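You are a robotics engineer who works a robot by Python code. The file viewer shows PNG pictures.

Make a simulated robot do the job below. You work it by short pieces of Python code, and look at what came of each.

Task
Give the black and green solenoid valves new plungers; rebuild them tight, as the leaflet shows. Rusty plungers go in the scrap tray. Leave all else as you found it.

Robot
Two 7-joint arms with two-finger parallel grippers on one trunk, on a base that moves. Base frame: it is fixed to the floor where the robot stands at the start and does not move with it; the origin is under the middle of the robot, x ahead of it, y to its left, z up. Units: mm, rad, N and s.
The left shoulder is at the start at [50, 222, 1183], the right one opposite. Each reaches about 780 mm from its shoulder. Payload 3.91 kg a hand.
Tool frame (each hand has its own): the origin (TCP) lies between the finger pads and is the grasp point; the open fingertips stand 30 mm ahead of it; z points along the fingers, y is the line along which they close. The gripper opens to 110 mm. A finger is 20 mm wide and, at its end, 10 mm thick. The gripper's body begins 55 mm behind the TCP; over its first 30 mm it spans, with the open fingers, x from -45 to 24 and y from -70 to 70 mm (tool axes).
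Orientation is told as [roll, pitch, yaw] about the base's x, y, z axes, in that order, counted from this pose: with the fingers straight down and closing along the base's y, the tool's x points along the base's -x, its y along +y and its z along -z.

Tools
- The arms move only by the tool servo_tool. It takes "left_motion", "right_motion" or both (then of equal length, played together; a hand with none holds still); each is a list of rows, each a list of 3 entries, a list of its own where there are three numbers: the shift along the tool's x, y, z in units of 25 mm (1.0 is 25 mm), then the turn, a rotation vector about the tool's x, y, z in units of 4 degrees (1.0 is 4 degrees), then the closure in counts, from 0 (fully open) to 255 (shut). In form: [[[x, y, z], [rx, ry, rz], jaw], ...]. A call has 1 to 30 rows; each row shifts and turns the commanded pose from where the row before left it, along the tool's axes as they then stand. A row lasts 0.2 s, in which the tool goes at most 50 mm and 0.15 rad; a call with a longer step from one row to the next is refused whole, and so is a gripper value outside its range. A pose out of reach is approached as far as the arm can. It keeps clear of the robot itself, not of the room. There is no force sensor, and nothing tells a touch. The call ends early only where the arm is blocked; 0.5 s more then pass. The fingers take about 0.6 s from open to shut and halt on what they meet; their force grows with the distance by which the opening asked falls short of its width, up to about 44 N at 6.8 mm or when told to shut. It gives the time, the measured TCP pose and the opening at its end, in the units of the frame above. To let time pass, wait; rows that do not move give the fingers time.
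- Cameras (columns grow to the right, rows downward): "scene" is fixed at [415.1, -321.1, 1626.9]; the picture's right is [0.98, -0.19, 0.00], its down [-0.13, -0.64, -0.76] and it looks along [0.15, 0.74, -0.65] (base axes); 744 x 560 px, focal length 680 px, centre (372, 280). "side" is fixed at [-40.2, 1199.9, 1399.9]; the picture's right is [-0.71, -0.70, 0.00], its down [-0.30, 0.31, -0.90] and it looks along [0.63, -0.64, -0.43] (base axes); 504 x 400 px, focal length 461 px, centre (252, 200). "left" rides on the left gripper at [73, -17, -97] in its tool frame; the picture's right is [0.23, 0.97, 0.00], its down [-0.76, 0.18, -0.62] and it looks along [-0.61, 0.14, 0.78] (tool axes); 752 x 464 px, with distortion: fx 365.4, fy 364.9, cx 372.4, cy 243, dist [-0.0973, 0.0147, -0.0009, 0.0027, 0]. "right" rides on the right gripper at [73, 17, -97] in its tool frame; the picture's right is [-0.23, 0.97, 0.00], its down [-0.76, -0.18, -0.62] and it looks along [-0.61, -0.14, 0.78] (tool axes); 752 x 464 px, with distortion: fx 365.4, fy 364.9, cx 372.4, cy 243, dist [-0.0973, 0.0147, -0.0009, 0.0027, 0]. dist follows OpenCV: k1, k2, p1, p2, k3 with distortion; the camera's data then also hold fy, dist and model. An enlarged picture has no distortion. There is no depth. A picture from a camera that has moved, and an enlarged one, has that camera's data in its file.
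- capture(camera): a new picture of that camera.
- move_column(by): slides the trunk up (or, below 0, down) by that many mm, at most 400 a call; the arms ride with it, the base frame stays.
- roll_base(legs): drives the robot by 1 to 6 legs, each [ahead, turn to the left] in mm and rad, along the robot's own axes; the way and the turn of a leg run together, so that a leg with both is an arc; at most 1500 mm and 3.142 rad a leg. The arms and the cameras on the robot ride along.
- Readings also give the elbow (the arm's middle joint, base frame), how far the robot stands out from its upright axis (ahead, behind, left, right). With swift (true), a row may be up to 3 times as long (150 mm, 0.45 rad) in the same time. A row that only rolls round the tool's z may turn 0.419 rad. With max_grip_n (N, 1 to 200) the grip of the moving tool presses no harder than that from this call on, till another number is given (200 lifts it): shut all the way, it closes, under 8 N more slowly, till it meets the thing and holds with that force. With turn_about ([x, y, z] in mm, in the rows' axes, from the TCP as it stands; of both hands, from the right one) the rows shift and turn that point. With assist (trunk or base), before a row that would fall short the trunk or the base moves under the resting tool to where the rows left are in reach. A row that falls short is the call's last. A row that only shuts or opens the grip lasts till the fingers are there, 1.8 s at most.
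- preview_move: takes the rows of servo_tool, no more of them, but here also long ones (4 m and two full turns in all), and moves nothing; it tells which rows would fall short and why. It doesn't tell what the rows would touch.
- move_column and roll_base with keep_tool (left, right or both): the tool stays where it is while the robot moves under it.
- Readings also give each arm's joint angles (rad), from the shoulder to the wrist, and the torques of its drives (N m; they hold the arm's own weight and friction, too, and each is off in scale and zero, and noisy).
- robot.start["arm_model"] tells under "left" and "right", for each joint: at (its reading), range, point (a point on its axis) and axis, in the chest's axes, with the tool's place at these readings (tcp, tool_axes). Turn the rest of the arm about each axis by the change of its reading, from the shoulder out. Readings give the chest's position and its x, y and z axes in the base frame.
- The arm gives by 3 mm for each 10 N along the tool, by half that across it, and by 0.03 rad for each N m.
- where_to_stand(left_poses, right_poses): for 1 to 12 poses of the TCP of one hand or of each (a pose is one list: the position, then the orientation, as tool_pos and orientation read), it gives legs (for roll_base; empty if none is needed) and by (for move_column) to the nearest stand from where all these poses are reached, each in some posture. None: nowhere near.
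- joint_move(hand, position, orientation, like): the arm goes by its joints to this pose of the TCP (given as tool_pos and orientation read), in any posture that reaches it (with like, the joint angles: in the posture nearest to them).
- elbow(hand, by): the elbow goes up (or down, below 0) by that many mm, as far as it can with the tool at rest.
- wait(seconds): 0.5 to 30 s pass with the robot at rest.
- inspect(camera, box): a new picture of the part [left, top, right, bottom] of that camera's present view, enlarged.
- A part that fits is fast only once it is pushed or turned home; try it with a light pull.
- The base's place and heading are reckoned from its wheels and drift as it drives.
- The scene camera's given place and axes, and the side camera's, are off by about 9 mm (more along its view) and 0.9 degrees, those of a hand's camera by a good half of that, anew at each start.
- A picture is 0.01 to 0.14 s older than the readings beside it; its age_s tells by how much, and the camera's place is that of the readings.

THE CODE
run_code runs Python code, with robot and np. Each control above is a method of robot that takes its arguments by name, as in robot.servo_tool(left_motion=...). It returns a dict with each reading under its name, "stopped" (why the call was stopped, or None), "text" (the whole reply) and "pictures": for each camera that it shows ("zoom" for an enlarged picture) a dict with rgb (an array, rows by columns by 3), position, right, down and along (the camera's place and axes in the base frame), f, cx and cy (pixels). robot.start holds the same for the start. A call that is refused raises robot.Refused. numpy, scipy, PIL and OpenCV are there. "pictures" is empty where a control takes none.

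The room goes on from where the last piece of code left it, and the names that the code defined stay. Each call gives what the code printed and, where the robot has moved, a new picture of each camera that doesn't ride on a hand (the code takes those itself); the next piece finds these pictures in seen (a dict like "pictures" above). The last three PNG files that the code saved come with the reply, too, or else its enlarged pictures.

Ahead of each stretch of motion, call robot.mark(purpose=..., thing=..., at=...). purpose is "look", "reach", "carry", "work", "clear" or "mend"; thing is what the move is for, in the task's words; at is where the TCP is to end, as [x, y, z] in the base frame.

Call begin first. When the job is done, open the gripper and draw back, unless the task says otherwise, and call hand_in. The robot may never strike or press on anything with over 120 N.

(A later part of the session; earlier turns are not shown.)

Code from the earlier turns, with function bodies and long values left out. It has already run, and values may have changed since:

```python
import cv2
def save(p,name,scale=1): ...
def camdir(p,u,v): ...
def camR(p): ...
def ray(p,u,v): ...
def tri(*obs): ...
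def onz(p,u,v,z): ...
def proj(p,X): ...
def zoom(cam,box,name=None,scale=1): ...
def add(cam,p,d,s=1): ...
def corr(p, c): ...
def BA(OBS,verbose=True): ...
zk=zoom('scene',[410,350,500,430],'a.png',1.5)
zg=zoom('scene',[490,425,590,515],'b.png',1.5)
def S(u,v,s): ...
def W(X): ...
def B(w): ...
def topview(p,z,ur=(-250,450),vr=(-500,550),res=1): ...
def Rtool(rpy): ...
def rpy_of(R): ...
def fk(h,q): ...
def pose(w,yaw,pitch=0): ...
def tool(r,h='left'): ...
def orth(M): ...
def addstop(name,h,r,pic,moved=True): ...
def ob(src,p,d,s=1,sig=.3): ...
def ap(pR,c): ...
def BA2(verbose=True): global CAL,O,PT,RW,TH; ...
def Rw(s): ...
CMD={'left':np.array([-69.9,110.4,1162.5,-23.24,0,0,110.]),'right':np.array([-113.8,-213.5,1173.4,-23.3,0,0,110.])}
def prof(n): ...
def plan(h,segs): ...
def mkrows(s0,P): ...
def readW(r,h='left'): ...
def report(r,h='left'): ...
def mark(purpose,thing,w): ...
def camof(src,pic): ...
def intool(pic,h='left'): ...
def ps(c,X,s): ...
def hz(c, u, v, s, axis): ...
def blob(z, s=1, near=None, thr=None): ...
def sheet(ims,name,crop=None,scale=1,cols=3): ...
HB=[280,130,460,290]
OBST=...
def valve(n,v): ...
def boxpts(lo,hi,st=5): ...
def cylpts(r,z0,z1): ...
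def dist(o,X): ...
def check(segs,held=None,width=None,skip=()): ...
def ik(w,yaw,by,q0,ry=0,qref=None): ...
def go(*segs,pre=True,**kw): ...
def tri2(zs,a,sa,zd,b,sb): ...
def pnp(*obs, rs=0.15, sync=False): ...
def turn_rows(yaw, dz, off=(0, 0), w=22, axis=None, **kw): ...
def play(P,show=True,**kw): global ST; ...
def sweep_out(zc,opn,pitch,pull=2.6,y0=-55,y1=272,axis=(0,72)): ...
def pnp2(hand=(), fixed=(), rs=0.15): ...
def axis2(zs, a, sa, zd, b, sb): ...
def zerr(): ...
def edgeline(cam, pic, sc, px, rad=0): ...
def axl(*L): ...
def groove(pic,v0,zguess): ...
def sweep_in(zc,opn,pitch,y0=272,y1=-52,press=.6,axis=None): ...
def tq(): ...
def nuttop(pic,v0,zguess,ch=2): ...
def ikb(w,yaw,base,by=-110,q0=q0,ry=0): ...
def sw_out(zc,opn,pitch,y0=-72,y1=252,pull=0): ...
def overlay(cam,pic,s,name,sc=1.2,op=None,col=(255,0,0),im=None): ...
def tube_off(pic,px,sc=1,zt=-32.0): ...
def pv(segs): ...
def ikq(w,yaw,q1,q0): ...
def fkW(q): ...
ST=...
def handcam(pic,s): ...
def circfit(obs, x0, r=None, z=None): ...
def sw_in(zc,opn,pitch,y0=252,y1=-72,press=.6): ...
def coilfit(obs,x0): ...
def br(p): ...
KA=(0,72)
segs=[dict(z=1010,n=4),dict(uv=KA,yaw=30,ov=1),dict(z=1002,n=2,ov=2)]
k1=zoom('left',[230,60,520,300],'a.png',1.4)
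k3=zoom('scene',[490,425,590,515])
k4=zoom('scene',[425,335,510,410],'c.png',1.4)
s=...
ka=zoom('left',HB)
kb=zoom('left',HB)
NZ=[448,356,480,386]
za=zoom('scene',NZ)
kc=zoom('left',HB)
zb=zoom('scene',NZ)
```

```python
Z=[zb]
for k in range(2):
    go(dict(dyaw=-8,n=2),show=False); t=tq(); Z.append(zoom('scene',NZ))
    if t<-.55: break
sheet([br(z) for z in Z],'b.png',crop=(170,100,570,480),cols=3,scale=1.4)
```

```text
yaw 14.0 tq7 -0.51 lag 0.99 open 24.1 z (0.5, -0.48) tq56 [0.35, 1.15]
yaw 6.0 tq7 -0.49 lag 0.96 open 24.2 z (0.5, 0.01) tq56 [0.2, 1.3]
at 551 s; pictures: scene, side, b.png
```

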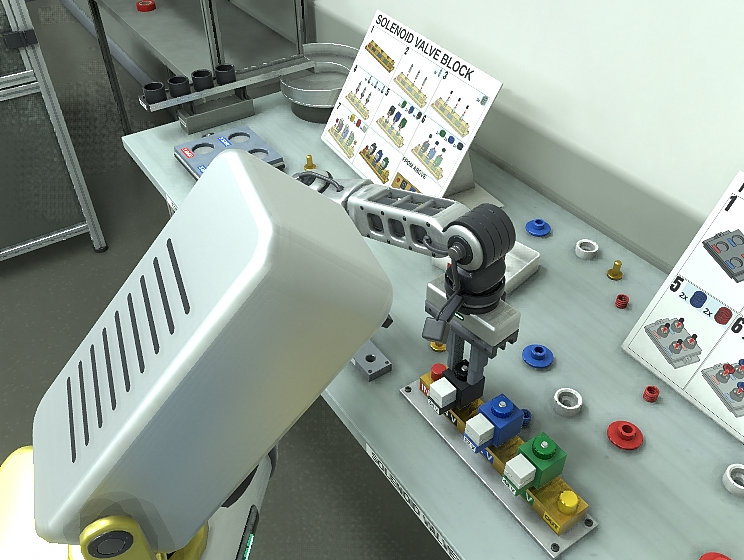

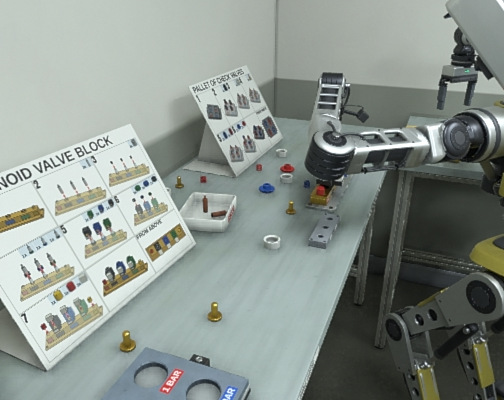

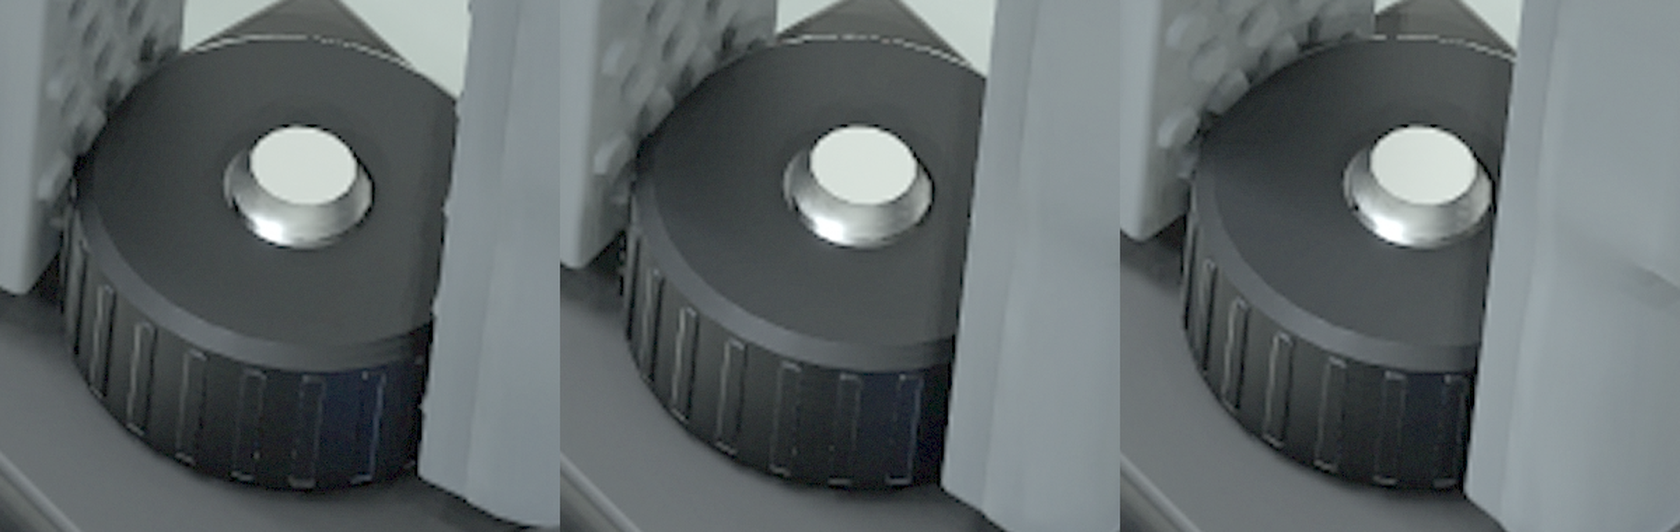

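```python
Z=Z[-1:]
go(dict(dyaw=-8,n=2),show=False); t=tq(); Z.append(zoom('scene',NZ))
sheet([br(z) for z in Z],'b.png',crop=(170,100,570,480),cols=2,scale=1.4)
for segs in ([dict(z=1040,n=5),dict(uv=(-60,40),z=1090,op=80,n=5,ov=3)],[dict(z=1030,n=5),dict(uv=(-20,-10),z=1100,op=80,n=6,ov=3)],[dict(z=1030,n=5),dict(uv=(-40,-60),z=1110,op=80,n=7,ov=3)]): pv(segs)
```

```text
yaw -2.0 tq7 -0.33 lag 0.54 open 24.8 z (0.5, -0.61) tq56 [0.12, 1.08]
7 every row is in reach
8 every row is in reach
9 every row is in reach
at 552 s; pictures: scene, side, b.png
```

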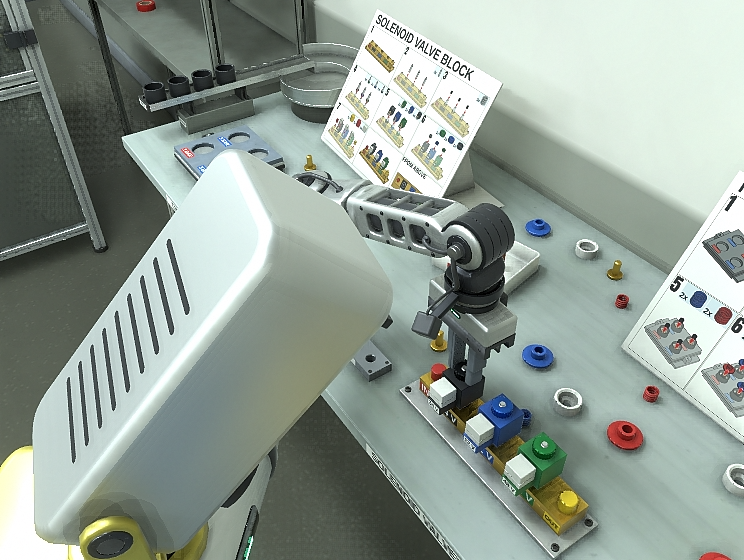

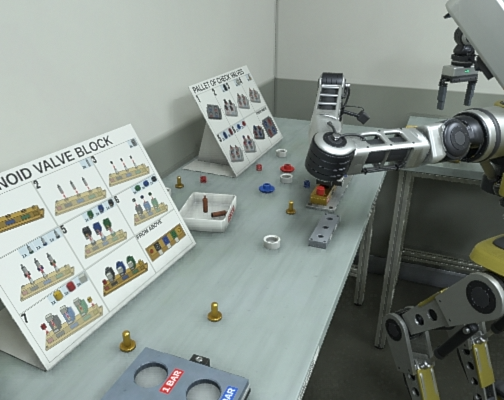

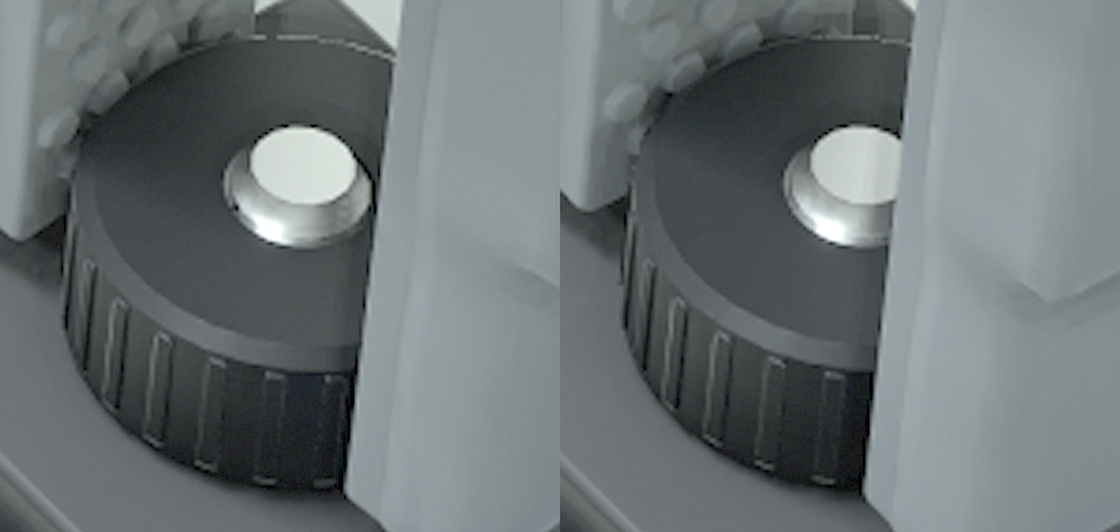

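```python
mark('clear','nut of the black solenoid valve',(-45,0,1100))
go(dict(op=46,n=1),show=False)
go(dict(z=1040,n=5),dict(uv=(-45,0),z=1100,op=110,n=6,ov=3))
f1=zoom('scene',[395,335,605,560],'a.png',1.6); f2=zoom('side',[170,130,390,260],'b.png',2.4)
print([k for k in robot.start['pictures']]); save(robot.start['pictures']['scene'],'c.png')
```

```text
left cmd [ -45.    0. 1100.   -2.    0.    0.  110.] | err [-0.91  1.79 -1.  ] rot [-0.11  0.18 -0.09] open 107.7 stopped None
   q [-0.44  2.04  1.05  2.04 -0.92  1.82 -1.56] tq [ 6.14  5.36  4.31 -3.26 -0.02 -0.01 -0.02] chest [243.7, -0.1, 1073.0]
['scene', 'right', 'left', 'side']
at 554 s; pictures: scene, side, a.png, b.png, c.png
```

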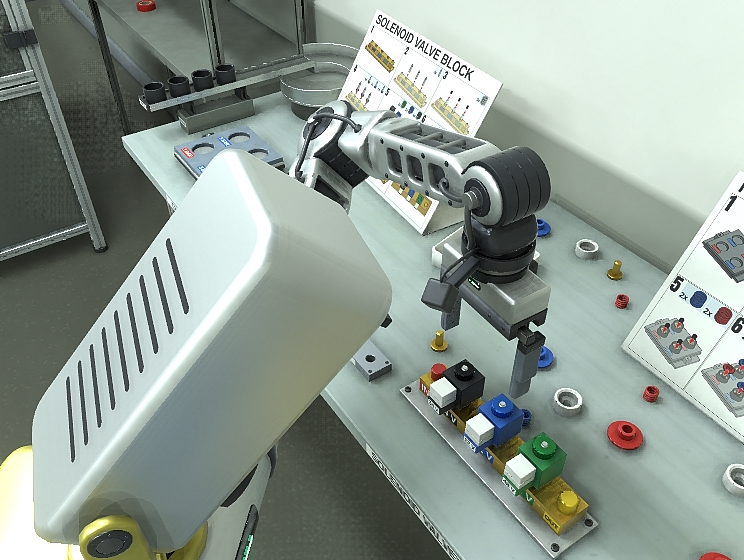

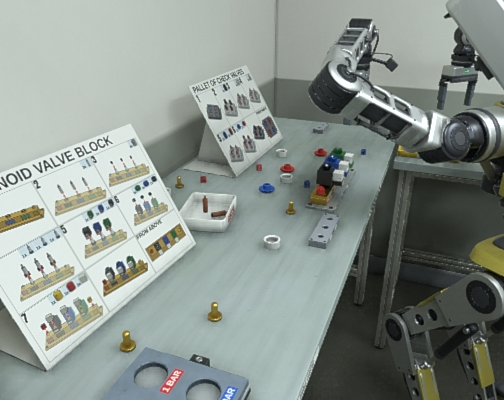

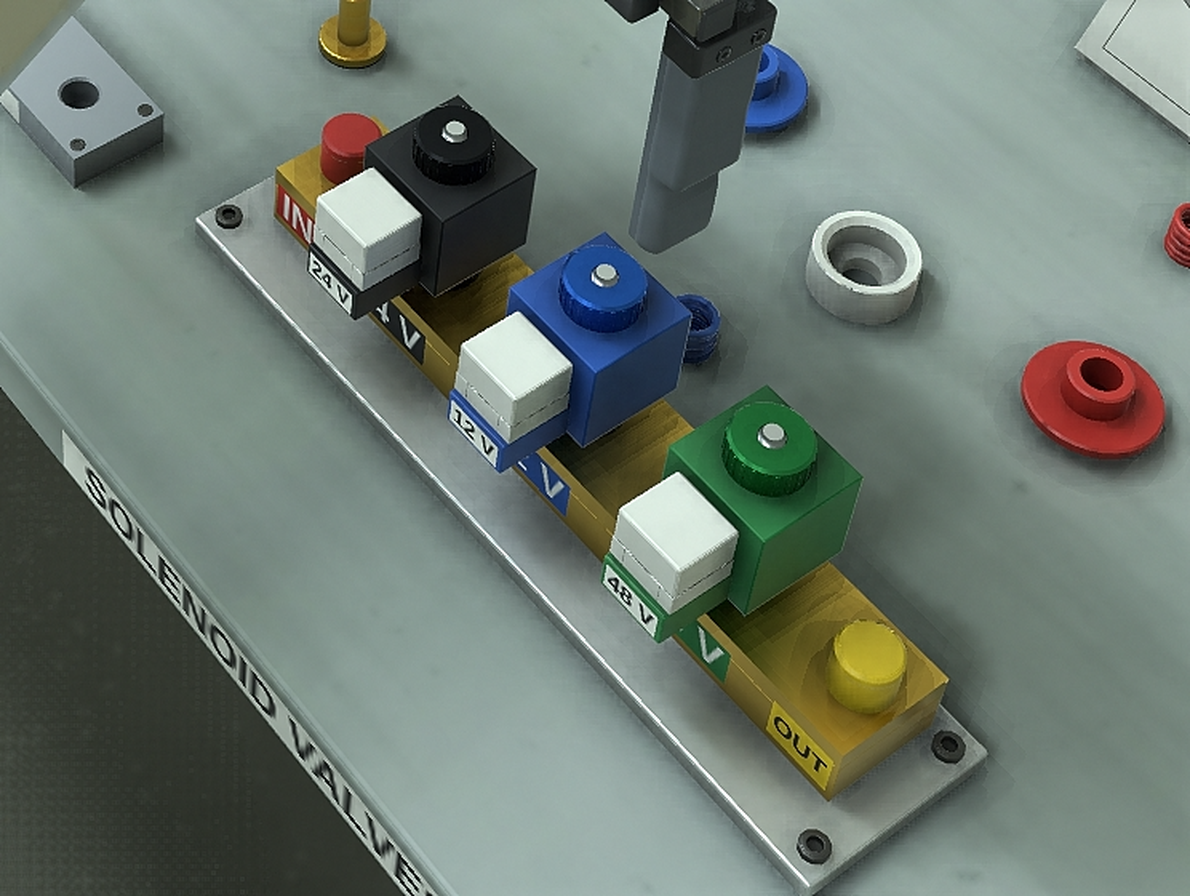

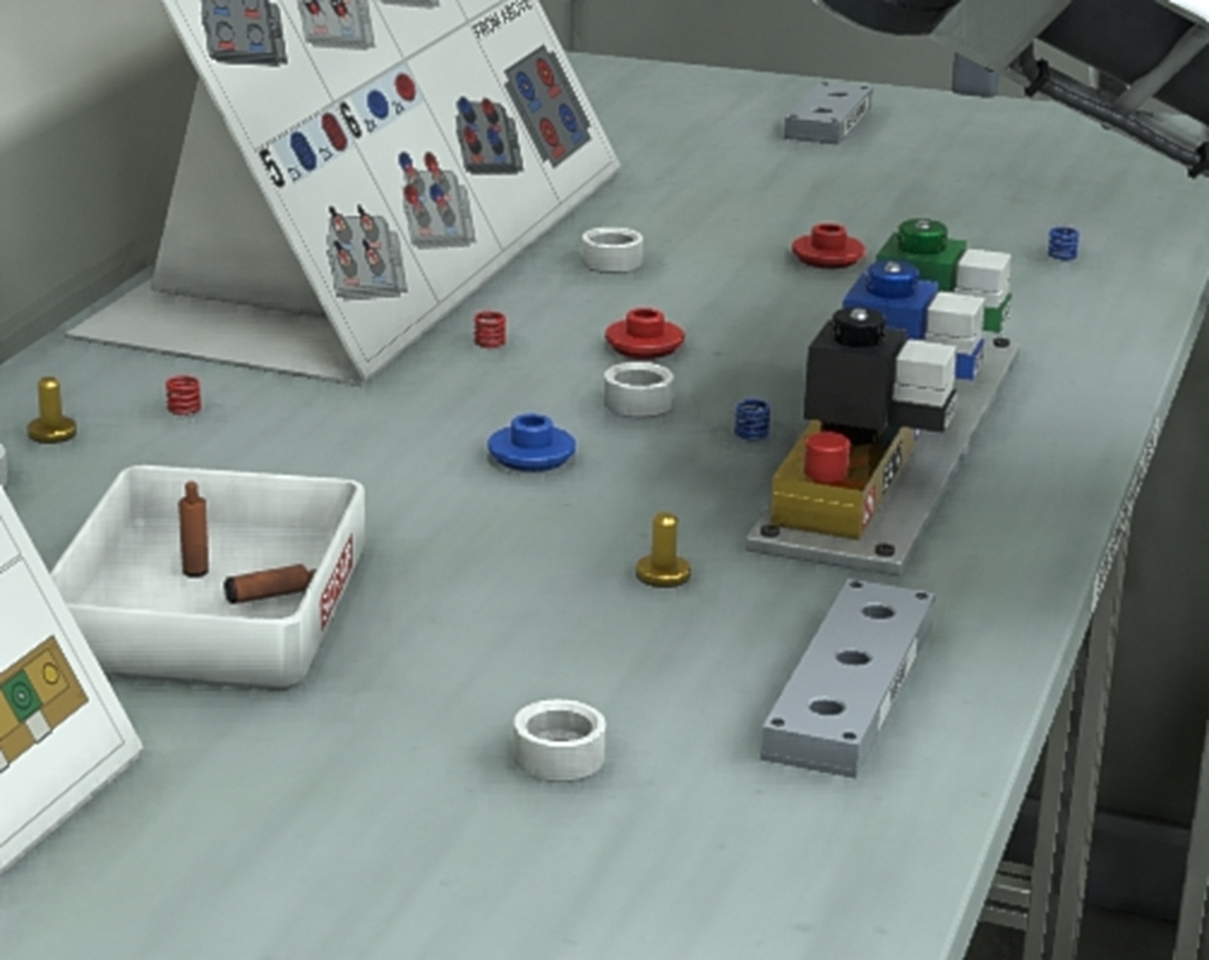

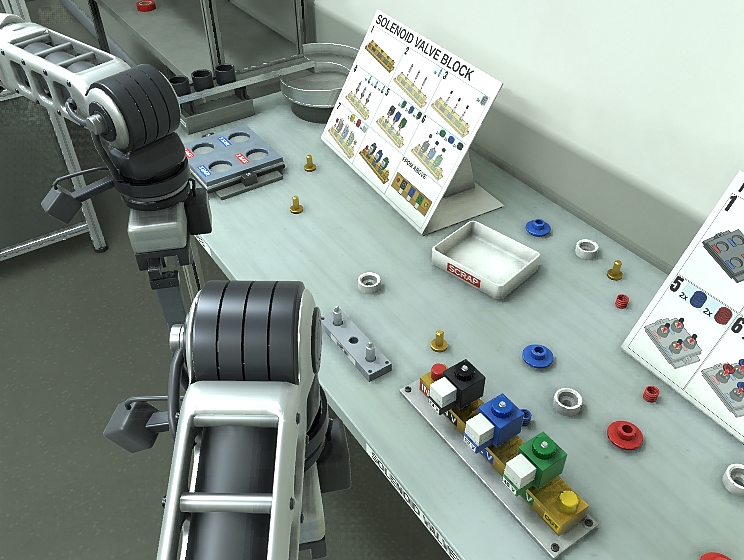

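```python
a=robot.start['pictures']['side']; b=robot.capture(camera='side')['pictures']['side']
d=np.abs(cv2.GaussianBlur(a['rgb'],(3,3),0).astype(int)-cv2.GaussianBlur(b['rgb'],(3,3),0)).max(2); D={'rgb':np.dstack([np.clip(d*4,0,255).astype('u1')]*3)}
sheet([a,b,D],'a.png',cols=3,scale=1.2)
zoom('side',[0,135,200,365],'b.png',2.4)
zk3=zoom('scene',[410,350,500,430]); sheet([zk,zk3],'c.png',cols=2)
```

```text
at 554 s; pictures: a.png, b.png, c.png
```

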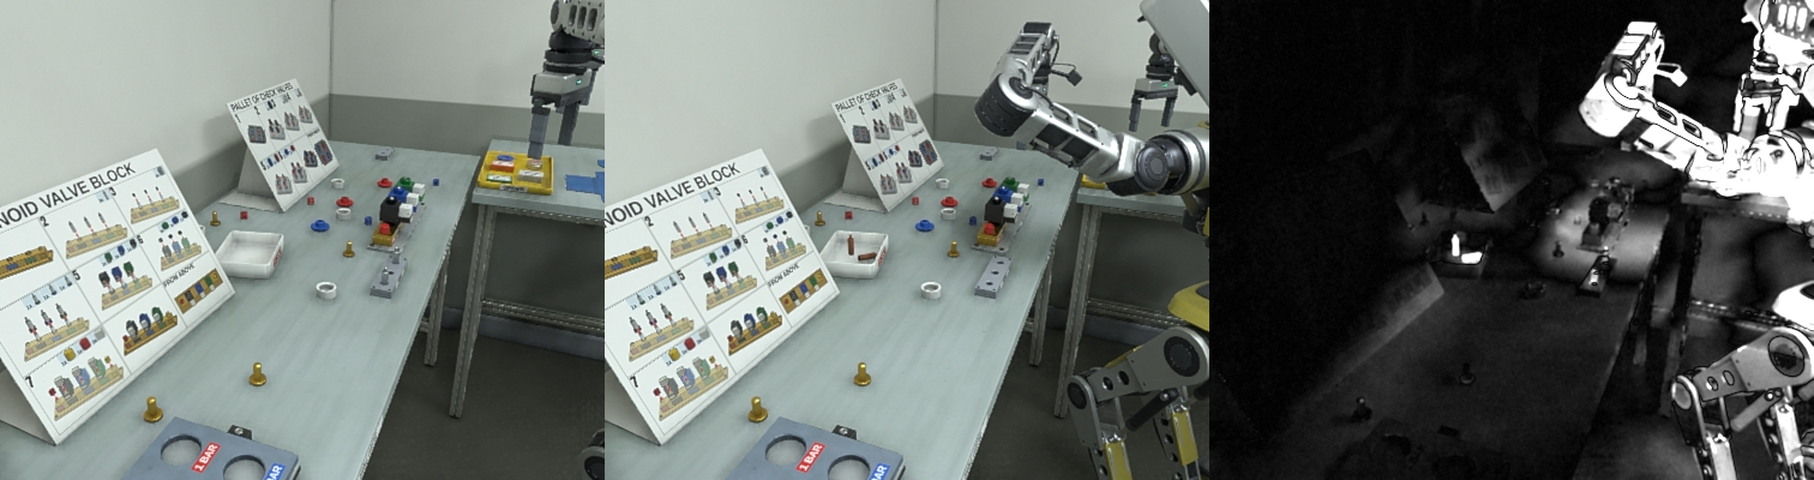

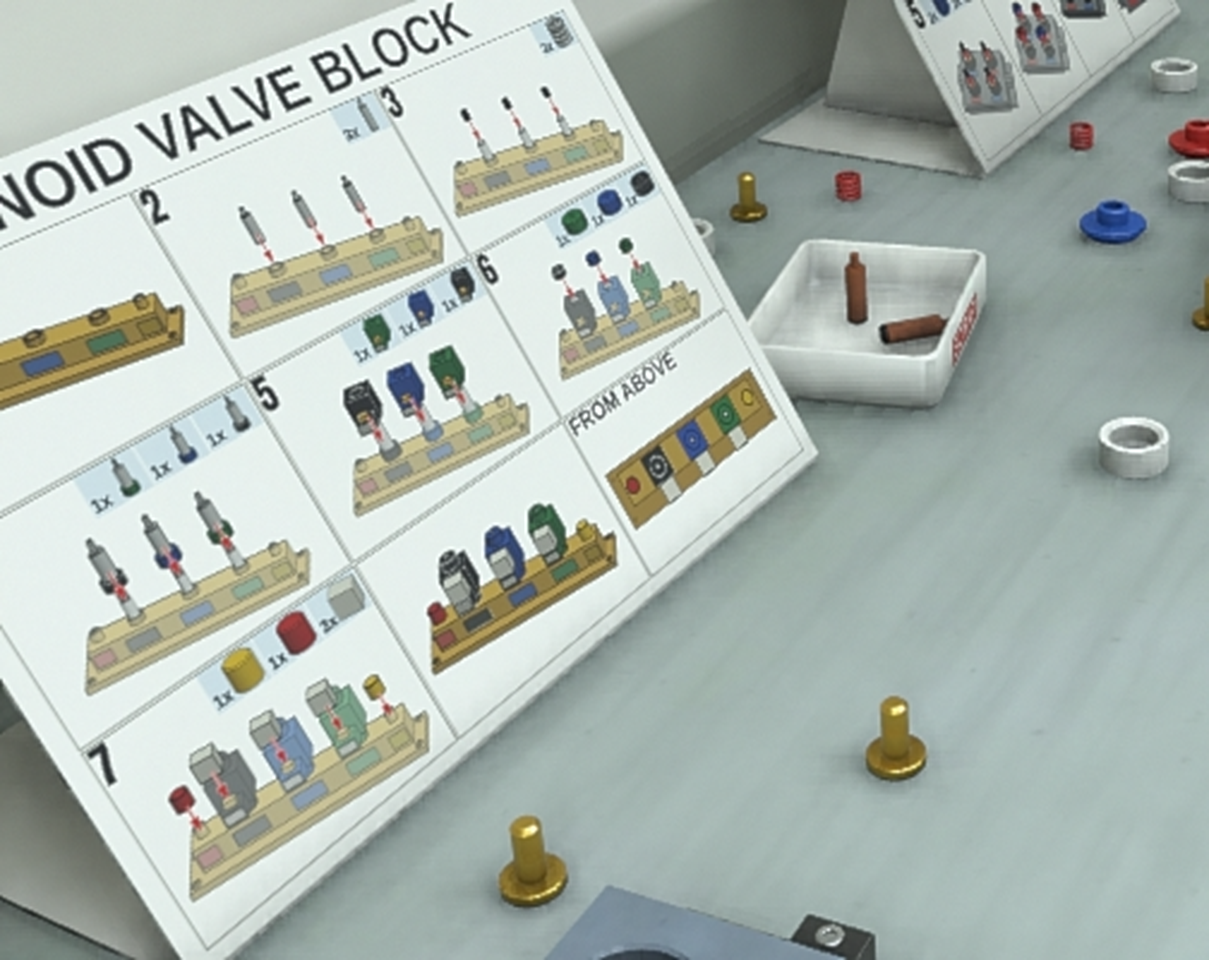

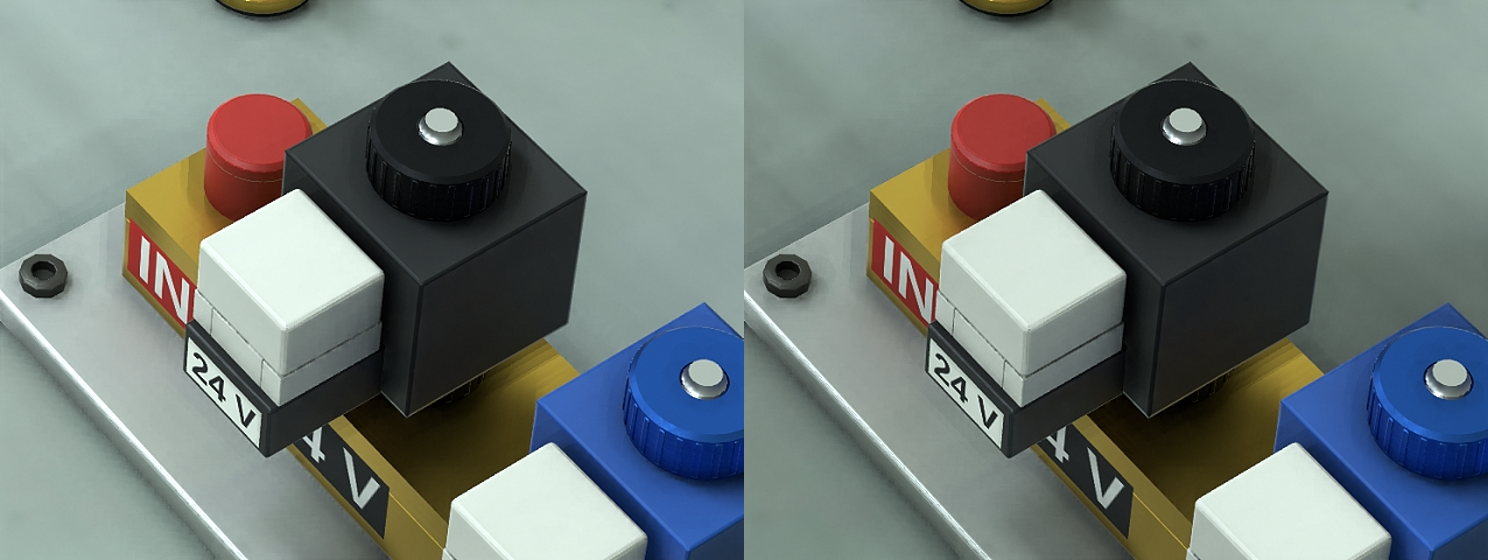

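Request:
hand_in()

```text
Handed in.
```

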